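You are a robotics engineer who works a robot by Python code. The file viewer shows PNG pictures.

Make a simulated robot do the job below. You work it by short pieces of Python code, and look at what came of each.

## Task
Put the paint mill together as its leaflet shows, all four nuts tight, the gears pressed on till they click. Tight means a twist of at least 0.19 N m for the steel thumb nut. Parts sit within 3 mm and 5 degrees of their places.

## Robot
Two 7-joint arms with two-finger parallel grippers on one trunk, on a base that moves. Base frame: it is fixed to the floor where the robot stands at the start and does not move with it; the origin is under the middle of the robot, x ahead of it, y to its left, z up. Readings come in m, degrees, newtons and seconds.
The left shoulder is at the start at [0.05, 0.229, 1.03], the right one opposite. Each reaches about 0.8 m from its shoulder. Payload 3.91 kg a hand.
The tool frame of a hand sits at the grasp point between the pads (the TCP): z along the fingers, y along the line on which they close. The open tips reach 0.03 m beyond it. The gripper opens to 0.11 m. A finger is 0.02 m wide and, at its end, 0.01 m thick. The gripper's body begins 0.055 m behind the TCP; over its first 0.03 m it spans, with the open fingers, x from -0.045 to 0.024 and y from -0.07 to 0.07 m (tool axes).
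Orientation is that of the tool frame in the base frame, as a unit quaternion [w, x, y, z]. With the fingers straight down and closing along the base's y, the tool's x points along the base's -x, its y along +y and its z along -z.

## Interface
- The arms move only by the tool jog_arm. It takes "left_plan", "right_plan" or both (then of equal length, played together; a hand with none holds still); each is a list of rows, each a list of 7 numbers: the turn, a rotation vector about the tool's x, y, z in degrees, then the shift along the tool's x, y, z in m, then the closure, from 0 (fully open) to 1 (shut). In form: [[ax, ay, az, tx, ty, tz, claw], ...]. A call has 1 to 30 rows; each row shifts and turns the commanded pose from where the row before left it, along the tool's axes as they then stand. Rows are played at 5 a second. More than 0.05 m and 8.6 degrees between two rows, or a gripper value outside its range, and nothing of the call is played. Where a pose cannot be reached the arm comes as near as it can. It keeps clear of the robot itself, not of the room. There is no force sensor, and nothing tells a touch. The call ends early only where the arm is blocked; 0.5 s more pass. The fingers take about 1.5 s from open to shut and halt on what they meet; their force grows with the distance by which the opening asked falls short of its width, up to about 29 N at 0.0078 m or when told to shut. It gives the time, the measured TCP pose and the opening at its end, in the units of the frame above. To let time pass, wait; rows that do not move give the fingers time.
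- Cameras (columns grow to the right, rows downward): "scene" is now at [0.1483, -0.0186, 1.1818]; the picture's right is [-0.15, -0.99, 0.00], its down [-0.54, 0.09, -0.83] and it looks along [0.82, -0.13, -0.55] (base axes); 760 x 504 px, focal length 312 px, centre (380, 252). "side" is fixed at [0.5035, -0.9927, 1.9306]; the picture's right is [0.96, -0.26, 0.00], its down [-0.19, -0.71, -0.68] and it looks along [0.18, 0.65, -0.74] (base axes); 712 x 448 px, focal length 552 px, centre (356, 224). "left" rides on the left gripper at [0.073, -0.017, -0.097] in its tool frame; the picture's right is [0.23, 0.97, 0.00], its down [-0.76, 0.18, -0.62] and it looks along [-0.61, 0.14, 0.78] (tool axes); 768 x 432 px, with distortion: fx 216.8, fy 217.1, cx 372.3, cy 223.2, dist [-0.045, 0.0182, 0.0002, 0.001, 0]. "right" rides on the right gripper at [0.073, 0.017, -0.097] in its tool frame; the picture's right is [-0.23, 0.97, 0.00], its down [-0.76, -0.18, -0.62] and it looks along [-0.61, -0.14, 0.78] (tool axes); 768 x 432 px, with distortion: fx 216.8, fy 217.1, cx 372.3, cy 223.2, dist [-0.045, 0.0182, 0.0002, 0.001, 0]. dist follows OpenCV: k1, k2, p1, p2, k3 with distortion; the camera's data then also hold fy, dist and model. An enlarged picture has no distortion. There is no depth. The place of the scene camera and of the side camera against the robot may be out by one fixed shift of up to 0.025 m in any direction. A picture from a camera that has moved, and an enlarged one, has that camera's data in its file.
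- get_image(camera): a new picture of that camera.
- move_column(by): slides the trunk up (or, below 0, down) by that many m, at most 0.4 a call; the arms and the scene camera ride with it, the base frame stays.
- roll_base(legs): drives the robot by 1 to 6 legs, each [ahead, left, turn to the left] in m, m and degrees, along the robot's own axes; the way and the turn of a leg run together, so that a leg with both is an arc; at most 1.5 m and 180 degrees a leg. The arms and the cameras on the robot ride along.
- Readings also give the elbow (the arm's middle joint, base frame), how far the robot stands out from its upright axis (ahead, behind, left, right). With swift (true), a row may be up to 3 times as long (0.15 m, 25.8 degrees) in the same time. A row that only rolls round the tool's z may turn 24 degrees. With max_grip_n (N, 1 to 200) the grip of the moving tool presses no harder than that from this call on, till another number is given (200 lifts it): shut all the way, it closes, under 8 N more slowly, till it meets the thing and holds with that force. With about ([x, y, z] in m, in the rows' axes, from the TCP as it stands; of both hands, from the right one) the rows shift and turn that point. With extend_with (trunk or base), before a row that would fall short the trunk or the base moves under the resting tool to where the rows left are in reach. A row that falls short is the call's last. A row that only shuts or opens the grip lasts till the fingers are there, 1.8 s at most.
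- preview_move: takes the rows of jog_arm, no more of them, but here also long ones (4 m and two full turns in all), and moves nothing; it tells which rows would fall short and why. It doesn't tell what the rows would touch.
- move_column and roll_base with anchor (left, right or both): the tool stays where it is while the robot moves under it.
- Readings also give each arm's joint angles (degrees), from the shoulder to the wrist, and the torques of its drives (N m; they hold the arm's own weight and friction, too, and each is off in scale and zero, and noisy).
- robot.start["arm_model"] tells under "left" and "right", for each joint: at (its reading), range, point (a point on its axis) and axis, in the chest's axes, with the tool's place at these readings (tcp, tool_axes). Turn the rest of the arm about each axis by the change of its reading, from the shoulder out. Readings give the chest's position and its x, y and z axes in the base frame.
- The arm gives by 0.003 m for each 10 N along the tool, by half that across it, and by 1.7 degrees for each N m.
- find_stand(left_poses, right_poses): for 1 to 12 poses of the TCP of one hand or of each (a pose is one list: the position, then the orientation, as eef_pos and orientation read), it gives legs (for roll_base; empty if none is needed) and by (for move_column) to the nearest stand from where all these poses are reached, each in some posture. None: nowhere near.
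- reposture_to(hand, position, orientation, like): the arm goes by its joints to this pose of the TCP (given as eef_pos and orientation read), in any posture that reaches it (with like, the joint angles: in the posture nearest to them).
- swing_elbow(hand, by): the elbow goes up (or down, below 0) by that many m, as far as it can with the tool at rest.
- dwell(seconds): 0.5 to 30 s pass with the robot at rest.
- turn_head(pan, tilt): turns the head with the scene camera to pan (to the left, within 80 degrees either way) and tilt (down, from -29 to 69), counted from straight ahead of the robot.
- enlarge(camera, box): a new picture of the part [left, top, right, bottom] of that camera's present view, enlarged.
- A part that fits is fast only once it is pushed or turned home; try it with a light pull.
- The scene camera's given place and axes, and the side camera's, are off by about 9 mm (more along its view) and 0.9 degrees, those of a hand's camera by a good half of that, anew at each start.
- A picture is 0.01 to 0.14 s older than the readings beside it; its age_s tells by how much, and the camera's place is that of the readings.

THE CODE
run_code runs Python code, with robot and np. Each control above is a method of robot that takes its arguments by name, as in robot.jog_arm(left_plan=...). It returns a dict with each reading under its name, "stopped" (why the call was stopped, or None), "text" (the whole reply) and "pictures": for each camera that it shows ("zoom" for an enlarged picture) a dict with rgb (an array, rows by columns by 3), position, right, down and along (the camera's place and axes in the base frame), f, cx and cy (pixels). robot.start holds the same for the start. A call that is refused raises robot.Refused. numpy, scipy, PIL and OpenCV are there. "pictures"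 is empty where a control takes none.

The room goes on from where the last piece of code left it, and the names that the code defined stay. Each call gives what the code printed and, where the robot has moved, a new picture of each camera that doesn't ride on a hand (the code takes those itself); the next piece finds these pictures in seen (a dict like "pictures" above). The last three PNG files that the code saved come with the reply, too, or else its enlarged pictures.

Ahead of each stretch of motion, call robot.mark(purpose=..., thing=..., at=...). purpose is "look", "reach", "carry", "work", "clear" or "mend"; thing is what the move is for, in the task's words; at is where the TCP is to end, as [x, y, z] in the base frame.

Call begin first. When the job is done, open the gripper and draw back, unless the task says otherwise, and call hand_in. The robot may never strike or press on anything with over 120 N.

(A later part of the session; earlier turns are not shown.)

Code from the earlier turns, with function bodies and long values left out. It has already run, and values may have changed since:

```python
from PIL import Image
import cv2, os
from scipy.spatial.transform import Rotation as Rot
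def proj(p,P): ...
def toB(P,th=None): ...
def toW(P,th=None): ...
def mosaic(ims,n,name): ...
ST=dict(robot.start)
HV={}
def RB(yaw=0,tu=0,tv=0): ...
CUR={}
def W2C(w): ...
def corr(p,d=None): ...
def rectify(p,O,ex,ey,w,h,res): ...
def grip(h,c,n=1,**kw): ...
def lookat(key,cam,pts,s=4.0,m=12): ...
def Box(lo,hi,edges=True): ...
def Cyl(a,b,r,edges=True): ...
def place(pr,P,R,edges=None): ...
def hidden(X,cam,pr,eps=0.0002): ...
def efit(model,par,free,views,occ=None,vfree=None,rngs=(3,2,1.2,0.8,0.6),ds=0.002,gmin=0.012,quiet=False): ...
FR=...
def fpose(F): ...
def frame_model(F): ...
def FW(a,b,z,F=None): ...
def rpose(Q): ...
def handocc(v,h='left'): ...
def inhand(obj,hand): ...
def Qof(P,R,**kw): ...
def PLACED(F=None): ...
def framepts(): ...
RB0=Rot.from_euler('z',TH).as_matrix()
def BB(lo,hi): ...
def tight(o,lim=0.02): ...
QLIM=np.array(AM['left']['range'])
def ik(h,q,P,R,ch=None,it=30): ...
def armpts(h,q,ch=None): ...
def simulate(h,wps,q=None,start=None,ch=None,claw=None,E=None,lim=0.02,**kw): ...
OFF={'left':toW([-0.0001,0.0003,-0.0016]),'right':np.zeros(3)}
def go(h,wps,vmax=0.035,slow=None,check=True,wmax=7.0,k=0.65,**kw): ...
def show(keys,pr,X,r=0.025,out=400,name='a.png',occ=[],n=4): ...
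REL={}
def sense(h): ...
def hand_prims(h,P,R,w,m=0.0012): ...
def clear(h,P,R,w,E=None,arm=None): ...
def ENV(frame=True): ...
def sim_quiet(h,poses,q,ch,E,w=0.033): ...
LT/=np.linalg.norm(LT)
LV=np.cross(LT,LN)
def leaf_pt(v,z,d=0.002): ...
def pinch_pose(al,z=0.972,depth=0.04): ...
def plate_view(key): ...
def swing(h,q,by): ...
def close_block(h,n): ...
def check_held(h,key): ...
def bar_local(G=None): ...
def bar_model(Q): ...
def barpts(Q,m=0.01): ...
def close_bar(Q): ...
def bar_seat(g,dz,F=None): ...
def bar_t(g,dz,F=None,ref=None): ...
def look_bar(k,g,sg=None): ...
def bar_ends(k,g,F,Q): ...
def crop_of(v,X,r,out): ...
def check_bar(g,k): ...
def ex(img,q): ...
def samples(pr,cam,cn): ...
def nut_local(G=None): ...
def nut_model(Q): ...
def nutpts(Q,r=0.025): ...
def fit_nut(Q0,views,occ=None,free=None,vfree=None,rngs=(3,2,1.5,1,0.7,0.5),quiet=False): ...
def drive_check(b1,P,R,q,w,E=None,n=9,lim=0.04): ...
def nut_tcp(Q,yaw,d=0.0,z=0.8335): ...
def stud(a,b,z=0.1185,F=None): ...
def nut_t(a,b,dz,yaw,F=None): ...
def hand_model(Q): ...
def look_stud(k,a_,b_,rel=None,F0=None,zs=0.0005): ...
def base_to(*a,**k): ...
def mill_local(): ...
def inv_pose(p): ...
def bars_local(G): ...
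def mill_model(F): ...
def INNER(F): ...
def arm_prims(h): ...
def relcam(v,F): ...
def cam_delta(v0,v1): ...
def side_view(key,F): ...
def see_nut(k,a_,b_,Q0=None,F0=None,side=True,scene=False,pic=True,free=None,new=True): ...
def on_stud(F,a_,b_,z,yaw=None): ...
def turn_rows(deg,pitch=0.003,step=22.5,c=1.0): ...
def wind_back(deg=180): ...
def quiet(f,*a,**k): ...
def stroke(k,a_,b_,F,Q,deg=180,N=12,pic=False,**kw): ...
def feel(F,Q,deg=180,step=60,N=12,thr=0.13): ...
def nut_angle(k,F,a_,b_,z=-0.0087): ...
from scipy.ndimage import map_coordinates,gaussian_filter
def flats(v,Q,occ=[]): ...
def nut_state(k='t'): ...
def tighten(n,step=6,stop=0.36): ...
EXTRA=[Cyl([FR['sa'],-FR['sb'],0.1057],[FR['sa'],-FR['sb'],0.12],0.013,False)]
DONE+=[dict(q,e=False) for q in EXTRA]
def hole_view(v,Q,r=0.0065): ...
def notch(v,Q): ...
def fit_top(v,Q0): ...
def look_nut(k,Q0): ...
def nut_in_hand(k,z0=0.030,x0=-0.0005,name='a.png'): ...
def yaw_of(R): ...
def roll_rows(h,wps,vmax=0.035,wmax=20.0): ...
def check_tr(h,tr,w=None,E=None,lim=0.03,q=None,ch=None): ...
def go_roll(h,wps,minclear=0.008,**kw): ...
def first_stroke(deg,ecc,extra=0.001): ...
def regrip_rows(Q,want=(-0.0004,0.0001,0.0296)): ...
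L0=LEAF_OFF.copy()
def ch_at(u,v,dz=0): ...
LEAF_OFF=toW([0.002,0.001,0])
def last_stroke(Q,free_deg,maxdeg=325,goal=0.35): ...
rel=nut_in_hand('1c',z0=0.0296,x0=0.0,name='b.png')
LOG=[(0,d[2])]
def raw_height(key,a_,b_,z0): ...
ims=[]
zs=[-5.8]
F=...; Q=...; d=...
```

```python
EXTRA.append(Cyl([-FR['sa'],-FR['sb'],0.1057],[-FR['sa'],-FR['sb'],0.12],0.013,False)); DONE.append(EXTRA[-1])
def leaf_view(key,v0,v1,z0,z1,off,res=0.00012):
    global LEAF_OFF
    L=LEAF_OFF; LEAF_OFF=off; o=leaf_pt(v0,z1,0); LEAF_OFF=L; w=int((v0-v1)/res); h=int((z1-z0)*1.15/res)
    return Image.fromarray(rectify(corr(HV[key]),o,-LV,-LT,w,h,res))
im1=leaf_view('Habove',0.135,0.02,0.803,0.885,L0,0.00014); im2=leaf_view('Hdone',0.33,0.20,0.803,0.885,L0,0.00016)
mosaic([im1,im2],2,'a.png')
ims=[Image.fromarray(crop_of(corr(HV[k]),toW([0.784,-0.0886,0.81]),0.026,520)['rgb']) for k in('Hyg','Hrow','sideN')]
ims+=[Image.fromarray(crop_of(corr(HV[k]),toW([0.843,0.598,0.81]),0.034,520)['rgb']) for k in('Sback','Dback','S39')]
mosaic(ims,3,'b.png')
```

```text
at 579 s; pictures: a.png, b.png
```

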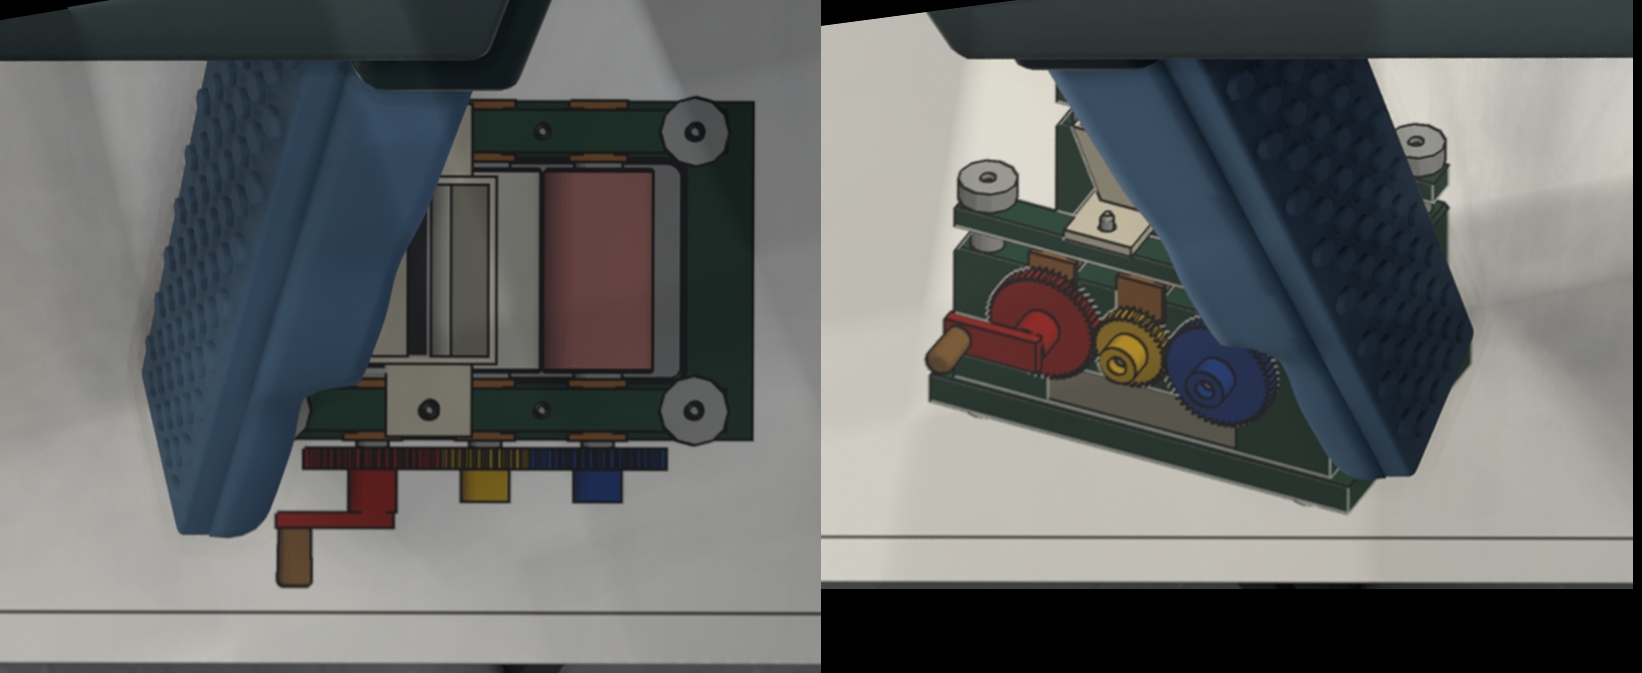

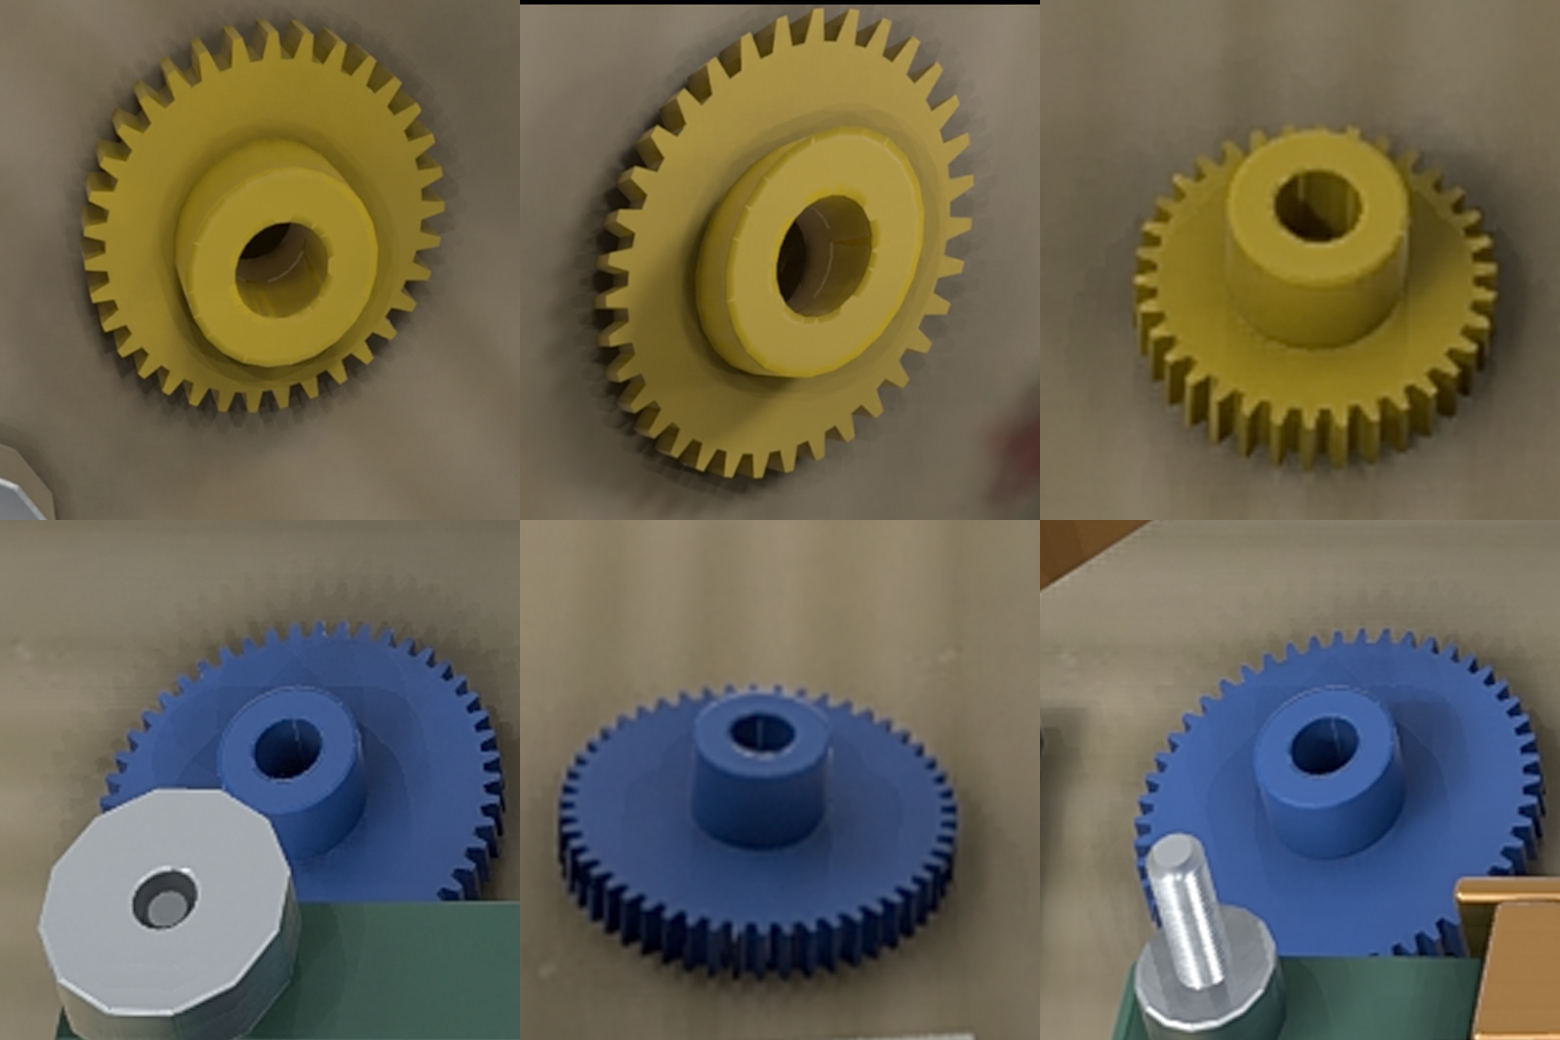

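```python
_samples1=samples
def samples(pr,cam,cn):
    Xs=[];Ts=[];Id=[]
    for k,(q,n) in enumerate(zip(pr,cn)):
        if not q['e']: continue
        if q.get('teeth'):
            N=q['teeth']; r0=q['h'][0]; r1=q['rt']; hz=q['h'][2]; an=np.arange(N)*2*np.pi/N; e=np.stack([np.cos(an),np.sin(an),0*an],1); f=np.stack([-np.sin(an),np.cos(an),0*an],1); X=[];T=[]
            for g in(-1,1):
                A=r0*e+g*q['w0']/2*f; B=r1*e+g*q['w1']/2*f; t=(B-A)/np.linalg.norm(B-A,axis=1)[:,None]
                for s in(0.4,0.75): X.append(A+(B-A)*s+[0,0,hz]); T.append(t)
            X.append(r1*e+[0,0,hz]); T.append(f)
            X=np.concatenate(X); Xs.append(X@q['R'].T+q['c']); Ts.append(np.concatenate(T)@q['R'].T); Id.append(np.full(len(X),k))
        else:
            X,T,_=_samples1([q],cam,[n]); Xs.append(X); Ts.append(T); Id.append(np.full(len(X),k))
    return np.concatenate(Xs),np.concatenate(Ts),np.concatenate(Id)
GG=dict(T=0.008,H=0.020,rhub=0.009,rb=0.0042,w0=0.0021,w1=0.0008,dt=0.001,teeth=True,HR=0.024)
GN={'yellow':34,'blue':50,'red':50}
def gear_local(G):
    N=GN[G['col']]; rp=N*0.0005; T=G['T']; H=G['HR'] if G['col']=='red' else G['H']
    Rz=Rot.from_euler('z',G.get('ph',0)).as_matrix()
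    pr=[dict(t='c',c=np.array([0,0,T/2]),h=np.array([rp-0.00125,rp-0.00125,T/2]),R=Rz,e=bool(G['teeth']),teeth=N,rt=rp+G['dt'],w0=G['w0'],w1=G['w1']),Cyl([0,0,T],[0,0,H],G['rhub'])]
    if G['col']=='red': pr+=[Box([-0.008,-G.get('aw',0.008),H],[G.get('al',0.036),G.get('aw',0.008),H+0.006]),Cyl([G.get('hr',0.03),0,H+0.006],[G.get('hr',0.03),0,H+0.027],0.006)]
    else: pr.append(Cyl([0,0,H-0.00005],[0,0,H+0.00005],G['rb']))
    return pr
def gear_model(Q): return place(gear_local({**GG,**Q}),*rpose(Q))
def gearpts(Q,r=0.03):
    P,R=rpose(Q); L=[[a,b,c] for a in(-r,r) for b in(-r,r) for c in(0,0.022)]+([[0.04,0,0.055]] if Q['col']=='red' else []); return [P+R@np.array(x) for x in L]
def colmask(rgb,col):
    c=rgb.astype(float)+4; s=c.sum(-1); r,g,b=c[...,0]/s,c[...,1]/s,c[...,2]/s
    m={'blue':(b-r-0.08)/0.15,'yellow':((r+g)/2-b-0.2)/0.1,'red':(r-g-0.15)/0.15}[col]; return np.clip(m,0,1)
def tooth_phase(v,Q,occ=[],arc=None):
    """phase (rad, in the gear's own frame) of the teeth on the hub-side face"""
    N=GN[Q['col']]; P,R=rpose(Q); ph=np.arange(N*14)*2*np.pi/(N*14); D=np.cos(ph)[:,None]*R[:,0]+np.sin(ph)[:,None]*R[:,1]; C=P+GG['T']*R[:,2]; I=[]; H,W=v['rgb'].shape[:2]
    for dr in(-0.0005,0,0.0004):
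        X=C+(N*0.0005+dr)*D; uv=proj(v,X); px=np.stack([map_coordinates(v['rgb'][...,c].astype(float),[uv[:,1],uv[:,0]],order=1,mode='nearest') for c in range(3)],-1)
        X0=C+(N*0.0005-0.0025)*D; u0=proj(v,X0); p0=np.stack([map_coordinates(v['rgb'][...,c].astype(float),[u0[:,1],u0[:,0]],order=1,mode='nearest') for c in range(3)],-1)
        I.append(np.exp(-np.linalg.norm(px-p0,axis=1)/(0.2*np.linalg.norm(p0,axis=1)+3)))
    I=np.mean(I,0); ok=(uv[:,0]>2)&(uv[:,1]>2)&(uv[:,0]<W-2)&(uv[:,1]<H-2)&(colmask(p0,Q['col'])>0.4)&~hidden(X+0.0003*R[:,2],v['position'],occ+gear_model(Q)[1:])
    if arc is not None: ok&=(D@arc>0.5)
    c=((I[ok]-I[ok].mean())*np.exp(1j*N*ph[ok])).sum(); return np.angle(c)/N,abs(c)/(np.abs(I[ok]-I[ok].mean()).sum()+1e-9),ok.sum()/14
def fit_gear(Q0,views,occ=None,free=None,vfree=None,rngs=(3,2,1.5,1),extra={},quiet=True):
    occ=occ or [[] for _ in views]; free=free or dict(u=.004,v=.004,z=.001)
    Q,V=efit(gear_model,dict(Q0,teeth=False),free,views,occ,vfree,rngs=rngs,ds=0.0007,quiet=True); N=GN[Q['col']]
    ps=[tooth_phase(v,Q,o) for v,o in zip(V,occ)]; ph=np.angle(sum(p[1]**2*p[2]*np.exp(1j*N*p[0]) for p in ps if p[2]>2))/N
    if not quiet: print('phases',[(round(np.degrees(p[0]),2),round(p[1],2),round(p[2])) for p in ps])
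    return efit(gear_model,dict(Q,teeth=True,ph=ph),{**free,'ph':0.02,**extra},V,occ,{i:(s[0]/3,s[1]/3) for i,s in (vfree or {}).items()},rngs=(0.7,0.5,0.4,0.3),ds=0.0007,quiet=quiet)
vs=[corr(HV[k]) for k in('Hyg','Hrow','sideN')]
GQ={}
Q,V=fit_gear(dict(col='yellow',u=0.7835,v=-0.0886,z=0.799,yaw=0,**GG),vs,[handocc(vs[0]),handocc(vs[1]),[]],dict(u=.004,v=.004,z=.002),{1:(0.001,0.002),2:(0.001,0.002)},extra=dict(T=.0005,H=.0005,rhub=.0003,rb=.0003,w0=.0003,w1=.0003,dt=.0003),quiet=False); GQ['yellow']=Q
show(V,gear_model(Q),rpose(Q)[0]+[0,0,0.01],r=0.025,out=520,name='a.png')
```

```text
phases [(np.float64(2.91), np.float64(0.64), 34), (np.float64(2.91), np.float64(0.69), 34), (np.float64(2.65), np.float64(0.59), 34)]
u 782.60±0.08  v -89.16±0.26  z 798.75±0.84  ph 50.36±2.43  T 7.97±0.36  H 20.04±0.36  rhub 8.97±0.05  rb 4.30±0.06  w0 2.02±0.20  w1 0.86±0.16  dt 1.05±0.11 | n [398, 395, 394] med mm 0.049
  view 1 [-0.  0. -0.] [-0.13 -0.12 -0.06]
  view 2 [ 0. -0.  0.] [0.01 0.01 0.03]
at 579 s; pictures: a.png
```

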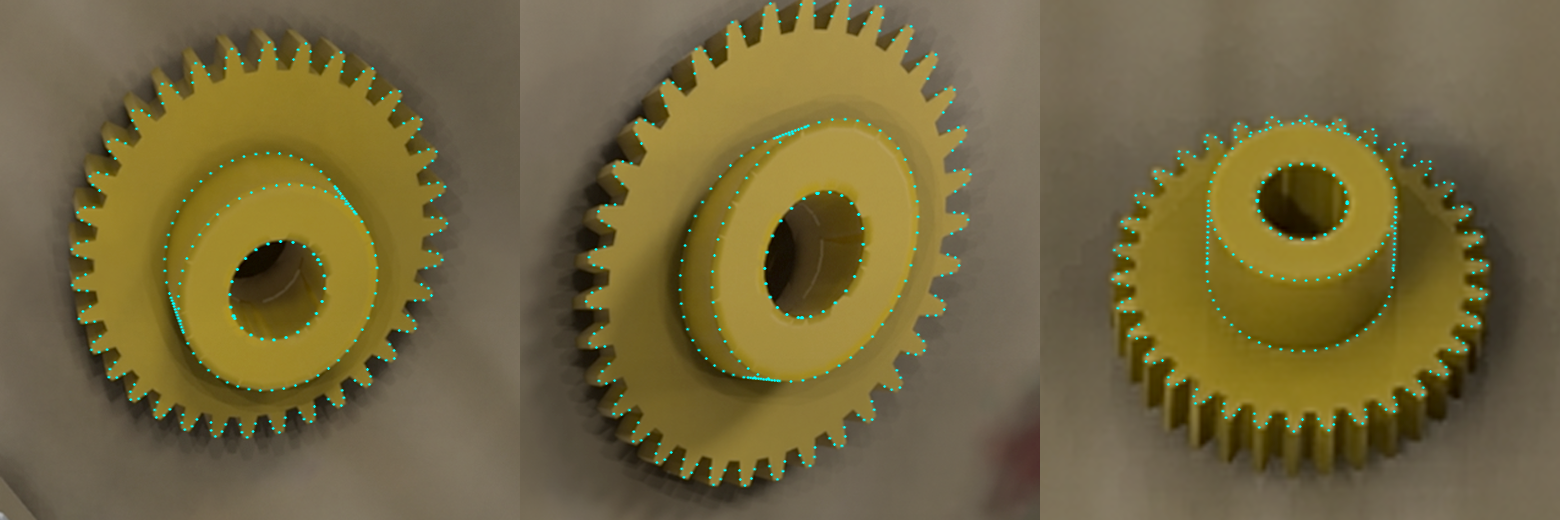

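```python
GG.update(rb=0.0043,w0=0.002,w1=0.00085)
GQ['yellow']={k:Q[k] for k in('col','u','v','z','yaw','ph')}
sdb=side_view('Dback',FR); sb=efit(mill_model,FR,{},[corr(HV['Sback'])],[INNER(FR)],{0:(0.002,0.004)},rngs=(4,3,2.5,2,1.5,1,0.7,0.5),ds=0.0015,quiet=True)[1][0]
ocf=frame_model(FR)+PLACED()
Q,V=fit_gear(dict(col='blue',u=0.843,v=0.598,z=0.7995,yaw=0),[sb,sdb],[ocf,ocf],dict(u=.004,v=.004,z=.001),{0:(0.001,0.001)},rngs=(4,3,2,1.5,1),quiet=False); GQ['blue']=Q
show(V,gear_model(Q),rpose(Q)[0]+[0,0,0.01],r=0.034,out=500,name='t1.png',occ=ocf)
Q,V=fit_gear(dict(col='red',u=0.657,v=-0.316,z=0.799,yaw=0),[corr(HV['Drg']),corr(HV['Srg'])],None,dict(u=.004,v=.004,z=.001,yaw=.1),{1:(0.002,0.003)},rngs=(5,4,3,2,1.5,1),extra=dict(HR=.001),quiet=False); GQ['red']=Q
show(V,gear_model(Q),rpose(Q)[0]+toW([0.008,0,0.02]),r=0.045,out=500,name='t2.png')
ims=[Image.open(f).copy() for f in('t1.png','t2.png')]; [os.remove(f) for f in('t1.png','t2.png')]; mosaic(ims,1,'a.png')
_ENV3=ENV
HOP=[BB([0.815,0.43,0.8],[0.872,0.515,0.867]),BB([0.82,0.405,0.8],[0.868,0.545,0.805])]
def ENV(frame=True):
    E=_ENV3(frame)
    if HOP: E['hopper']=HOP
    return E
for yaw in range(-60,61,10):
    P=toW([GQ['blue']['u'],GQ['blue']['v'],0.799+0.008+0.0305]); print(yaw,tight(clear('left',P,RB(yaw),0.028,ENV()),0.025))
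```

```text
phases [(np.float64(1.92), np.float64(0.05), 18), (np.float64(3.42), np.float64(0.06), 30)]
u 843.84±0.12  v 597.25±0.44  z 797.20±0.37  ph 64.06±4.78 | n [213, 336] med mm 0.353
  view 0 [-0.   -0.01 -0.  ] [0.16 0.03 0.11]
phases [(np.float64(0.96), np.float64(0.58), 44), (np.float64(0.66), np.float64(0.68), 44)]
Traceback (most recent call last):
  File "code188", line 7, in <module>
    Q,V=fit_gear(dict(col='red',u=0.657,v=-0.316,z=0.799,yaw=0),[corr(HV['Drg']),corr(HV['Srg'])],None,dict(u=.004,v=.004,z=.001,yaw=.1),{1:(0.002,0.003)},rngs=(5,4,3,2,1.5,1),extra=dict(HR=.001),quiet=False); GQ['red']=Q
        ~~~~~~~~^^^^^^^^^^^^^^^^^^^^^^^^^^^^^^^^^^^^^^^^^^^^^^^^^^^^^^^^^^^^^^^^^^^^^^^^^^^^^^^^^^^^^^^^^^^^^^^^^^^^^^^^^^^^^^^^^^^^^^^^^^^^^^^^^^^^^^^^^^^^^^^^^^^^^^^^^^^^^^^^^^^^^^^^^^^^^^^^^^^^^^^^^^^^^^^^
  File "code187", line 46, in fit_gear
    return efit(gear_model,dict(Q,teeth=True,ph=ph),{**free,'ph':0.02,**extra},V,occ,{i:(s[0]/3,s[1]/3) for i,s in (vfree or {}).items()},rngs=(0.7,0.5,0.4,0.3),ds=0.0007,quiet=quiet)
  File "code34", line 68, in efit
    x=np.r_[[par[k] for k in names],np.zeros(6*len(vi))]; x0=x.copy(); sig=np.r_[[free[k] for k in names],np.concatenate([[vfree[i][0]]*3+[vfree[i][1]]*3 for i in vi]) if vi else []]
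             ~~~^^^
KeyError: 'HR'
at 579 s; pictures: t1.png
```

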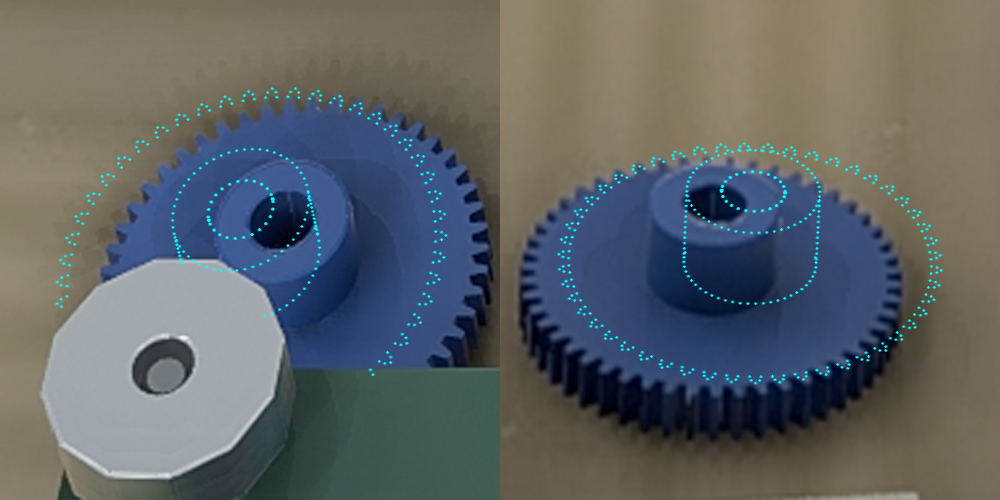

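```python
Q,V=fit_gear(dict(col='blue',u=0.8388,v=0.5915,z=0.7995,yaw=0),[sb,sdb],[ocf,ocf],dict(u=.004,v=.004,z=.001),{0:(0.001,0.001)},rngs=(3,2,1.5,1),quiet=False); GQ['blue']=Q
show(V,gear_model(Q),rpose(Q)[0]+[0,0,0.01],r=0.034,out=500,name='t1.png',occ=ocf)
Q,V=fit_gear(dict(col='red',u=0.657,v=-0.316,z=0.799,yaw=0,HR=0.024),[corr(HV['Drg']),corr(HV['Srg'])],None,dict(u=.004,v=.004,z=.001,yaw=.1),{1:(0.002,0.003)},rngs=(5,4,3,2,1.5,1),extra=dict(HR=.001),quiet=False); GQ['red']=Q
show(V,gear_model(Q),rpose(Q)[0]+toW([0.008,0,0.02]),r=0.045,out=500,name='t2.png')
ims=[Image.open(f).copy() for f in('t1.png','t2.png')]; [os.remove(f) for f in('t1.png','t2.png')]; mosaic(ims,1,'a.png')
_ENV3=ENV
HOP=[BB([0.815,0.43,0.8],[0.872,0.515,0.867]),BB([0.82,0.405,0.8],[0.868,0.545,0.805])]
def ENV(frame=True):
    E=_ENV3(frame)
    if HOP: E['hopper']=HOP
    return E
for yaw in range(-60,61,10):
    P=toW([GQ['blue']['u'],GQ['blue']['v'],0.799+0.008+0.0305]); print(yaw,tight(clear('left',P,RB(yaw),0.028,ENV()),0.025))
```

```text
phases [(np.float64(3.42), np.float64(0.73), 29), (np.float64(3.06), np.float64(0.57), 50)]
u 838.42±0.09  v 592.10±0.42  z 799.03±0.34  ph 58.94±2.71 | n [330, 481] med mm 0.167
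  view 0 [-0.    0.01 -0.  ] [-0.17 -0.07 -0.11]
phases [(np.float64(0.96), np.float64(0.58), 44), (np.float64(0.66), np.float64(0.68), 44)]
u 658.58±0.09  v -314.36±0.35  z 797.70±0.75  yaw -48.73±3.28  ph 13.00±3.90  HR 24.90±0.17 | n [677, 652] med mm 0.152
  view 1 [-0.  0.  0.] [ 0.06 -0.11  0.07]
-60 {'body-wall': 2, 'body-frame': 4, 'fing-table': 9, 'wrist-wall': 19}
-50 {'body-wall': 5, 'body-frame': 7, 'fing-table': 9, 'wrist-wall': 19, 'fing-hopper': 24}
-40 {'body-wall': 9, 'fing-table': 9, 'body-frame': 15, 'wrist-wall': 19, 'fing-hopper': 22}
-30 {'fing-table': 9, 'body-wall': 14, 'cam-frame': 15, 'body-frame': 18, 'wrist-wall': 19, 'fing-hopper': 21}
-20 {'cam-frame': 7, 'fing-table': 9, 'body-wall': 14, 'wrist-wall': 19, 'fing-hopper': 21, 'body-frame': 25}
-10 {'cam-frame': 7, 'fing-table': 9, 'body-wall': 15, 'wrist-wall': 19, 'fing-hopper': 22}
0 {'cam-frame': 7, 'fing-table': 9, 'body-wall': 18, 'wrist-wall': 19, 'fing-hopper': 23}
10 {'cam-frame': 7, 'fing-table': 9, 'body-wall': 15, 'wrist-wall': 19, 'fing-hopper': 22}
20 {'fing-table': 9, 'cam-frame': 13, 'body-wall': 14, 'wrist-wall': 19, 'fing-hopper': 21}
30 {'fing-table': 9, 'body-wall': 14, 'cam-frame': 19, 'wrist-wall': 19, 'fing-hopper': 21}
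40 {'body-wall': 9, 'fing-table': 9, 'cam-frame': 18, 'wrist-wall': 19, 'fing-hopper': 22}
50 {'body-wall': 5, 'fing-table': 9, 'wrist-wall': 19, 'body-frame': 22, 'fing-hopper': 24}
60 {'body-wall': 2, 'fing-table': 9, 'body-frame': 12, 'wrist-wall': 19}
at 579 s; pictures: a.png
```

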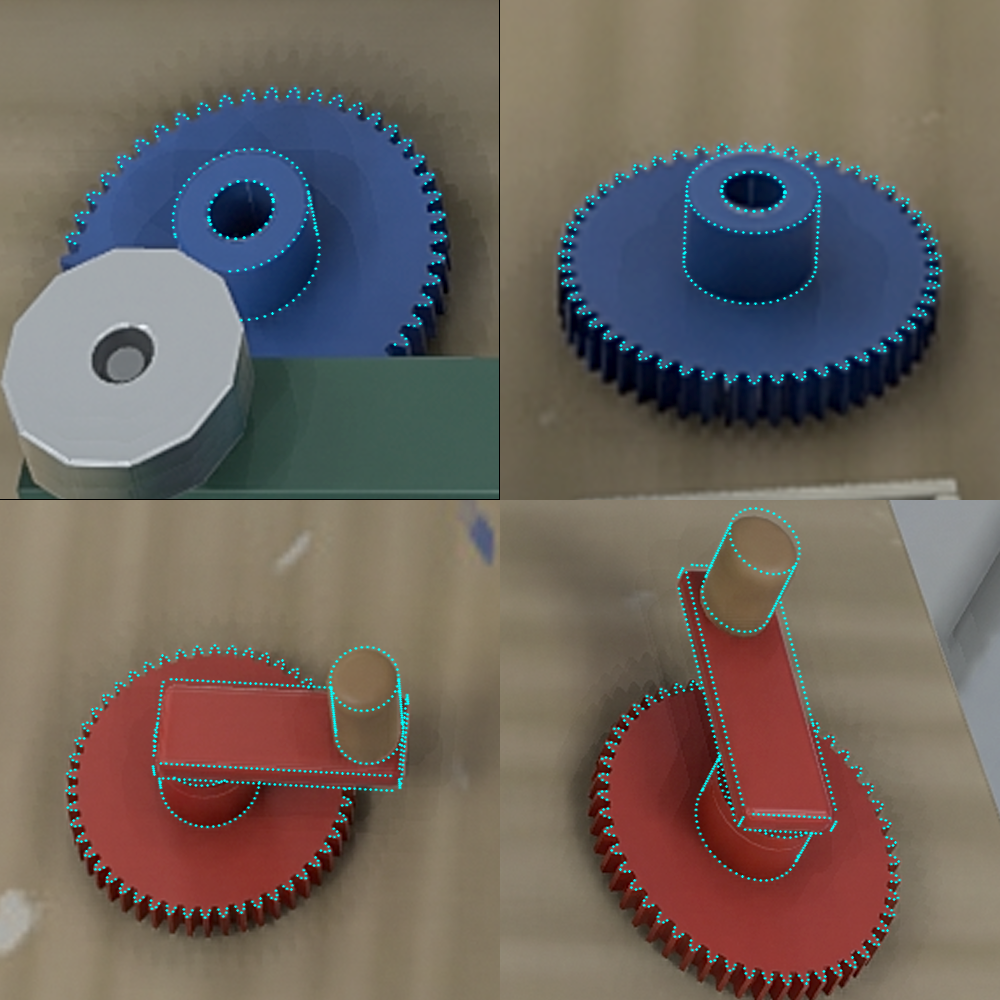

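```python
def gear_tcp(Q,yaw,d=0.0,gap=0.0006):
    R=RB(yaw); return toW([Q['u'],Q['v'],Q['z']+0.008+gap+0.03])+0.0004*R[:,0]+d*R[:,1],R
P0,R0=CUR['left']; Pg,Rg=gear_tcp(GQ['blue'],28)
wg=[(P0+toW([0,0,0.022]),R0,None,0.012),(toW([0.74,0.52,0.985]),RB(35),W2C(0.03)),(Pg+toW([-0.002,0,0.10]),Rg,None),(Pg+[0,0,0.028],Rg,None,0.02)]
q=simulate('left',wg+[(Pg,Rg,None,0.01)],claw=W2C(0.035),lim=0.03)
def axle_pose(i,gap,F=None):
    """gear pose on axle i (+1 left) with its back face gap short of the shoulder; local x to the left"""
    P,R=fpose(F or FR); return P+R@np.array([-0.0665-gap,i*0.042,0.0665]),R@np.array([[0,0,-1],[1,0,0],[0,-1,0.]])
def RH(roll=90,F=None):
    return Rot.from_euler('z',(F or FR)['yaw']).as_matrix()@RB(roll,0,90)
for bu,bv,dz in[(0.05,0.36,0),(0.10,0.36,0),(0.15,0.36,0),(0.10,0.36,-0.1),(0.10,0.28,0),(0.15,0.28,-0.1)]:
    ch=ch_at(bu,bv,dz); out=[]; qq=q.copy()
    for tv in(0,30,60,90): qq,e=ik('left',qq,toW([0.6,0.46,0.93]),RB(90,0,tv),ch,it=60)
    for i,gap in((-1,0.03),(-1,0),(1,0.03),(1,0)):
        Pa,Ra=axle_pose(i,gap); R=RH(); qq,e=ik('left',qq,Pa-0.0385*R[:,2],R,ch,it=60); out.append((qq.round(0).tolist(),round(e*1000,1)))
    print(bu,bv,dz,out[0],out[3],toB(armpts('left',qq,ch)[1]).round(3))
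print(toB(RH().T).round(2))
```

```text
sim rows 17 q [  69.   17. -104.   39.  -87.   62. -128.] elb [0.587 0.681 1.168] ikerr 0.0 limit margin 37 {'fing-frame': 3, 'fing-table': 9, 'body-wall': 15, 'cam-frame': 18, 'wrist-wall': 19, 'fing-hopper': 20}
0.05 0.36 0 ([70.0, -6.0, -147.0, 75.0, -164.0, 93.0, 73.0], np.float64(85.3)) ([72.0, 2.0, -147.0, 75.0, -164.0, 88.0, 79.0], np.float64(113.2)) [0.39  0.588 1.173]
0.1 0.36 0 ([70.0, -7.0, -147.0, 83.0, -164.0, 102.0, 74.0], np.float64(80.7)) ([73.0, 2.0, -147.0, 85.0, -164.0, 97.0, 80.0], np.float64(108.6)) [0.441 0.586 1.177]
0.15 0.36 0 ([69.0, -9.0, -147.0, 90.0, -164.0, 110.0, 75.0], np.float64(76.6)) ([73.0, 1.0, -147.0, 93.0, -164.0, 106.0, 81.0], np.float64(103.4)) [0.49  0.579 1.174]
0.1 0.36 -0.1 ([88.0, -6.0, -147.0, 105.0, -164.0, 107.0, 74.0], np.float64(51.7)) ([92.0, 4.0, -147.0, 107.0, -164.0, 100.0, 79.0], np.float64(79.8)) [0.459 0.596 1.177]
0.1 0.28 0 ([73.0, 1.0, -147.0, 90.0, -164.0, 102.0, 80.0], np.float64(104.2)) ([75.0, 10.0, -147.0, 88.0, -164.0, 96.0, 85.0], np.float64(138.2)) [0.441 0.55  1.186]
0.15 0.28 -0.1 ([90.0, -2.0, -147.0, 119.0, -164.0, 115.0, 84.0], np.float64(92.5)) ([95.0, 10.0, -147.0, 120.0, -164.0, 108.0, 87.0], np.float64(111.7)) [0.506 0.55  1.193]
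[[-0.01 -1.   -0.  ]
 [-0.    0.   -1.  ]
 [ 1.   -0.01 -0.  ]]
at 579 s; pictures: none, as the robot has not moved
```

```python
rng=np.random.default_rng(0)
def family(P,R,ch,n=40,h='left'):
    out=[]
    for i in range(n):
        q0=QLIM[:,0]+(QLIM[:,1]-QLIM[:,0])*rng.uniform(0.15,0.85,7); qq,e=ik(h,q0,P,R,ch,it=80)
        if e<1e-4: out.append((np.minimum(qq-QLIM[:,0],QLIM[:,1]-qq).min(),qq,toB(armpts(h,qq,ch)[1])))
    return out
Pa,Ra=axle_pose(0,0.005); R=RH(); Pt=Pa-0.0385*R[:,2]
print(ST['trunk travel left (down, up)'])
for bu,bv,dz in[(0.05,0.30,-0.1),(0.0,0.30,-0.2),(0.05,0.30,-0.2),(0.05,0.38,-0.2),(0.05,0.20,-0.2),(0.0,0.30,-0.3),(0.1,0.30,0)]:
    fam=family(Pt,R,ch_at(bu,bv,dz),60); print('==',bu,bv,dz,len(fam))
    for br in(1,-1):
        f=sorted([x for x in fam if np.sign(x[1][5])==br],key=lambda x:-x[0])[:3]
        for m,qq,el in f: print('   ',round(m),qq.round(0),el.round(2))
```

```text
[-0.499, 0.004]
== 0.05 0.3 -0.1 48
    49 [ 10.  30. -39.  95. 111.  36.  11.] [0.16 0.67 0.92]
    49 [  7.  26. -33.  95. 109.  31.   7.] [0.15 0.65 0.9 ]
    46 [ 24.  40. -61.  95. 118.  50.  20.] [0.21 0.71 0.96]
    30 [  64.   40. -117.   95.  -43.  -75. -139.] [0.32 0.71 1.06]
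    23 [  68.   38. -124.   95.  -40.  -77. -136.] [0.33 0.71 1.08]
    23 [ -2.  -0.  -4.  95. -47.  -4. 136.] [0.11 0.52 0.87]
== 0.0 0.3 -0.2 51
    25 [ 27.  36. -46. 101. 139.  42.  -6.] [0.18 0.7  0.86]
    24 [ 43.  44. -69. 101. 140.  52.  10.] [0.22 0.73 0.92]
    24 [ 45.  45. -72. 101. 140.  53.  11.] [0.22 0.73 0.92]
    34 [ 13.  16. -18. 101. -31. -27. 138.] [0.13 0.6  0.79]
    34 [ 13.  16. -18. 101. -32. -27. 138.] [0.13 0.61 0.79]
    26 [ 10.   3.  -6. 101. -14. -21. 106.] [0.12 0.54 0.78]
== 0.05 0.3 -0.2 46
    27 [ 24.  44. -51. 111. 137.  50.  -2.] [0.21 0.73 0.87]
    27 [ 19.  40. -43. 111. 137.  46.  -8.] [0.19 0.71 0.85]
    25 [ 42.  50. -74. 111. 139.  59.  11.] [0.25 0.75 0.93]
    33 [  3.  15. -15. 111. -30. -27. 133.] [0.14 0.6  0.78]
    23 [  76.   48. -116.  111.  -34.  -74. -149.] [0.31 0.75 1.02]
    22 [  1.  -1.  -3. 111.  -6. -22.  94.] [0.12 0.52 0.77]
== 0.05 0.38 -0.2 36
    32 [ 16.  22. -40. 108. 132.  47. -21.] [0.2  0.71 0.81]
    31 [  9.  12. -29. 108. 133.  37. -34.] [0.16 0.66 0.78]
    31 [ 21.  27. -48. 108. 133.  52. -14.] [0.22 0.73 0.82]
    25 [  4.   2. -21. 108. -43. -30. 132.] [0.14 0.61 0.78]
    25 [  4.   2. -20. 108. -43. -30. 132.] [0.14 0.61 0.78]
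    24 [ 10.  13. -30. 108. -47. -38. 148.] [0.17 0.67 0.79]
== 0.05 0.2 -0.2 54
    29 [  67.   65. -105.  109.  135.   57.   36.] [0.24 0.7  1.02]
    27 [ 10.  51. -30. 109. 137.  33.   2.] [0.15 0.66 0.88]
    10 [   8.  -13.   26.  109. -135.   36. -146.] [0.16 0.36 0.78]
    35 [ -0.  21.  -1. 109.  -0. -19. 111.] [0.12 0.54 0.79]
    35 [  0.  25.  -4. 109. -10. -19. 124.] [0.12 0.56 0.8 ]
    35 [  0.  17.   3. 109.  10. -19.  97.] [0.12 0.52 0.79]
== 0.0 0.3 -0.3 33
    6 [ 55.  49. -69. 111. 158.  57.  -2.] [0.23 0.75 0.86]
    6 [ 59.  50. -73. 111. 158.  58.   0.] [0.23 0.75 0.88]
    5 [ 36.  40. -44. 111. 159.  50. -22.] [0.21 0.71 0.79]
    33 [ 22.  19. -19. 111. -15. -43. 126.] [0.18 0.62 0.72]
    33 [ 19.  11. -12. 111. -11. -41. 113.] [0.17 0.58 0.7 ]
    33 [ 19.  11. -12. 111. -11. -40. 112.] [0.17 0.58 0.7 ]
== 0.1 0.3 0 38
    57 [ 15.  34. -63.  81.  98.  53.  38.] [0.23 0.68 1.03]
    56 [ 13.  33. -60.  81.  96.  51.  37.] [0.22 0.68 1.02]
    44 [ -1.  21. -32.  81.  73.  33.  40.] [0.16 0.63 0.99]
    37 [  40.   36. -102.   81.  -61.  -73. -135.] [0.31 0.7  1.08]
    37 [  39.   37. -101.   81.  -62.  -72. -135.] [0.31 0.7  1.08]
    37 [  39.   37. -101.   81.  -62.  -72. -135.] [0.31 0.7  1.08]
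at 579 s; pictures: none, as the robot has not moved
```

```python
robot.mark(purpose='clear',thing='steel thumb nut',at=[float(x) for x in P0+[0,0,0.05]])
quiet(grip,'left',W2C(0.035)); OFF['left']=np.zeros(3); P0,R0=CUR['left']
robot.mark(purpose='reach',thing='blue gear',at=[float(x) for x in Pg])
wg=[(P0+toW([0,0,0.024]),R0,None,0.012),(toW([0.74,0.52,0.99]),RB(35),W2C(0.03)),(Pg+toW([-0.003,0,0.11]),Rg,None),(Pg+toW([-0.001,0,0.028]),Rg,None,0.02)]
go('left',wg)
def look_gear(k,Q0,pic=True):
    lookat('Hg'+k,'left',gearpts(Q0,0.034),6,m=4); v=corr(HV['Hg'+k]); oc=handocc(v)+frame_model(FR)+PLACED()
    Q,V=fit_gear(Q0,[v],[oc],dict(u=.004,v=.004,z=.0015,**({'yaw':.1} if Q0['col']=='red' else {})),rngs=(3,2,1.5,1),quiet=False)
    print('in hand',(inhand(rpose(Q),CUR['left'])[0]*1000).round(2))
    show(V,gear_model(Q),rpose(Q)[0]+[0,0,0.01],r=0.04,out=648,name='t.png',occ=oc)
    mosaic([Image.fromarray(robot.get_image(camera='left')['pictures']['left']['rgb']).resize((1152,648),Image.LANCZOS).crop((152,0,1000,648)),Image.open('t.png').copy()],2,'a.png'); os.remove('t.png'); return Q
Qg=look_gear('b1',GQ['blue'])
lookat('Hhop','left',[toW([u_,v_,z_]) for u_ in(0.81,0.88) for v_ in(0.40,0.55) for z_ in(0.8,0.87)],4,m=3)
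lookat('Saxles','scene',framepts()+[FW(-0.09,0,0.05)],6,m=4); lookat('Daxles','side',framepts()+[FW(-0.1,b_,0.06) for b_ in(-.06,.06)],6,m=2)
```

```text
left B [0.8371 0.5907 0.8653] yaw 27.95 tu 0.17 tv 0.03 w 0.0303 q [71.8, 20.4, -102.6, 46.4, -89.5, 64.5, -124.3] elb [0.59  0.699 1.186] t 582.8
   tq [15.37, 0.06, 3.47, 0.51, 0.03, -0.05, 0.08]
   rows 15 err mm [ 0.03 -1.17 -0.28] deg [-0.17  0.02 -0.05]
phases [(np.float64(3.27), np.float64(0.71), 35)]
u 840.15±0.24  v 593.69±0.21  z 798.90±0.62  ph 57.40±2.90 | n [402] med mm 0.041
in hand [-4.14  1.36 66.44]
at 583 s; pictures: scene, side, a.png
```

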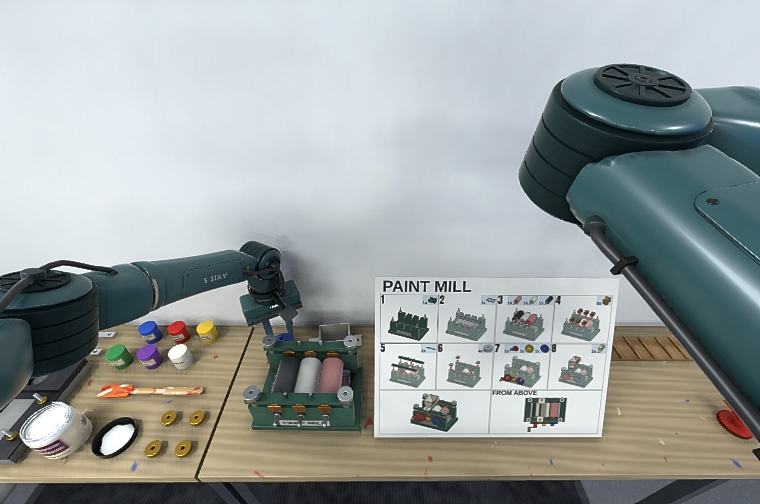

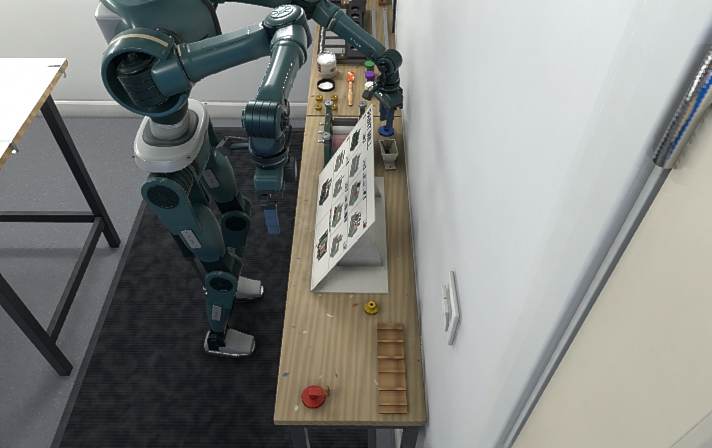

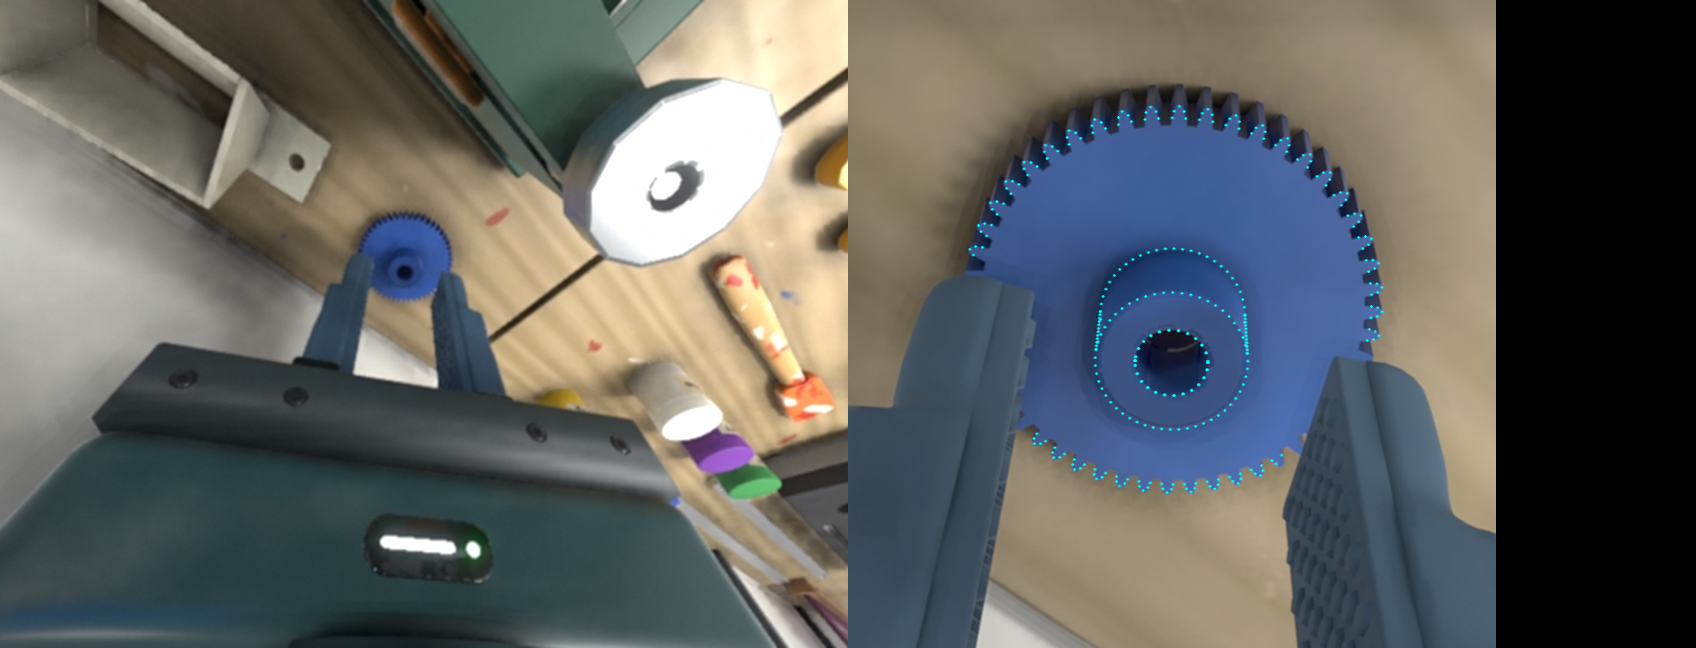

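```python
Pg,Rg=gear_tcp(Qg,28,gap=0.0007)
simulate('left',[(Pg+[0,0,0.012],Rg,None,0.008),(Pg,Rg,None,0.007)])
go('left',[(Pg+[0,0,0.012],Rg,None,0.008),(Pg,Rg,None,0.007)])
grip('left',1.0,max_grip_n=200)
def gear_in_hand(k,Q0,name='a.png'):
    hp=CUR['left']; lookat('Hg'+k,'left',gearpts(Q0,0.034),6,m=4); v=corr(HV['Hg'+k]); oc=hand_prims('left',*hp,0.018,0.0006)
    Q,V=fit_gear(Q0,[v],[oc],dict(u=.003,v=.003,z=.0015,rx=.02,ry=.02,**({'yaw':.05} if Q0['col']=='red' else {})),rngs=(2,1.5,1),quiet=False)
    r=inhand(rpose(Q),hp); print('gear in hand mm',(r[0]*1000).round(2),'axis',np.degrees(r[1][:2,2]).round(2))
    show(V,gear_model(Q),rpose(Q)[0]+rpose(Q)[1][:,2]*0.01,r=0.04,out=700,name=name,occ=oc); return r,Q
rel,Qh=gear_in_hand('b2',Qg); REL['left']=rel
```

```text
sim rows 5 q [  68.   16. -102.   38.  -89.   63. -129.] elb [0.587 0.679 1.165] ikerr 0.0 limit margin 36 {'fing-table': 9, 'body-wall': 13, 'wrist-wall': 17}
left B [0.841  0.5926 0.8381] yaw 28.04 tu 0.15 tv 0.04 w 0.0303 q [68.3, 16.2, -101.8, 36.9, -88.5, 62.6, -129.5] elb [0.587 0.678 1.166] t 584.1
   tq [14.63, -0.57, 2.82, -0.19, 0.06, -0.02, 0.0]
   rows 5 err mm [ 1.24 -0.9   0.46] deg [-0.15  0.    0.04]
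left B [0.8411 0.5926 0.838 ] yaw 27.56 tu 0.20 tv 0.02 w 0.0167 q [68.3, 16.2, -101.8, 37.0, -88.6, 62.6, -129.8] elb [0.587 0.678 1.166] t 584.9
   tq [14.86, -0.07, 2.71, -0.08, 0.09, 0.04, 0.0]
Traceback (most recent call last):
  File "code193", line 10, in <module>
    rel,Qh=gear_in_hand('b2',Qg); REL['left']=rel
           ~~~~~~~~~~~~^^^^^^^^^
  File "code193", line 7, in gear_in_hand
    Q,V=fit_gear(Q0,[v],[oc],dict(u=.003,v=.003,z=.0015,rx=.02,ry=.02,**({'yaw':.05} if Q0['col']=='red' else {})),rngs=(2,1.5,1),quiet=False)
        ~~~~~~~~^^^^^^^^^^^^^^^^^^^^^^^^^^^^^^^^^^^^^^^^^^^^^^^^^^^^^^^^^^^^^^^^^^^^^^^^^^^^^^^^^^^^^^^^^^^^^^^^^^^^^^^^^^^^^^^^^^^^^^^^^^^^^^
  File "code187", line 43, in fit_gear
    Q,V=efit(gear_model,dict(Q0,teeth=False),free,views,occ,vfree,rngs=rngs,ds=0.0007,quiet=True); N=GN[Q['col']]
        ~~~~^^^^^^^^^^^^^^^^^^^^^^^^^^^^^^^^^^^^^^^^^^^^^^^^^^^^^^^^^^^^^^^^^^^^^^^^^^^^^^^^^^^^^
  File "code34", line 68, in efit
    x=np.r_[[par[k] for k in names],np.zeros(6*len(vi))]; x0=x.copy(); sig=np.r_[[free[k] for k in names],np.concatenate([[vfree[i][0]]*3+[vfree[i][1]]*3 for i in vi]) if vi else []]
             ~~~^^^
KeyError: 'rx'
at 585 s; pictures: scene, side, 2193_zoom.png, 2194_zoom.png, 2195_zoom.png
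```

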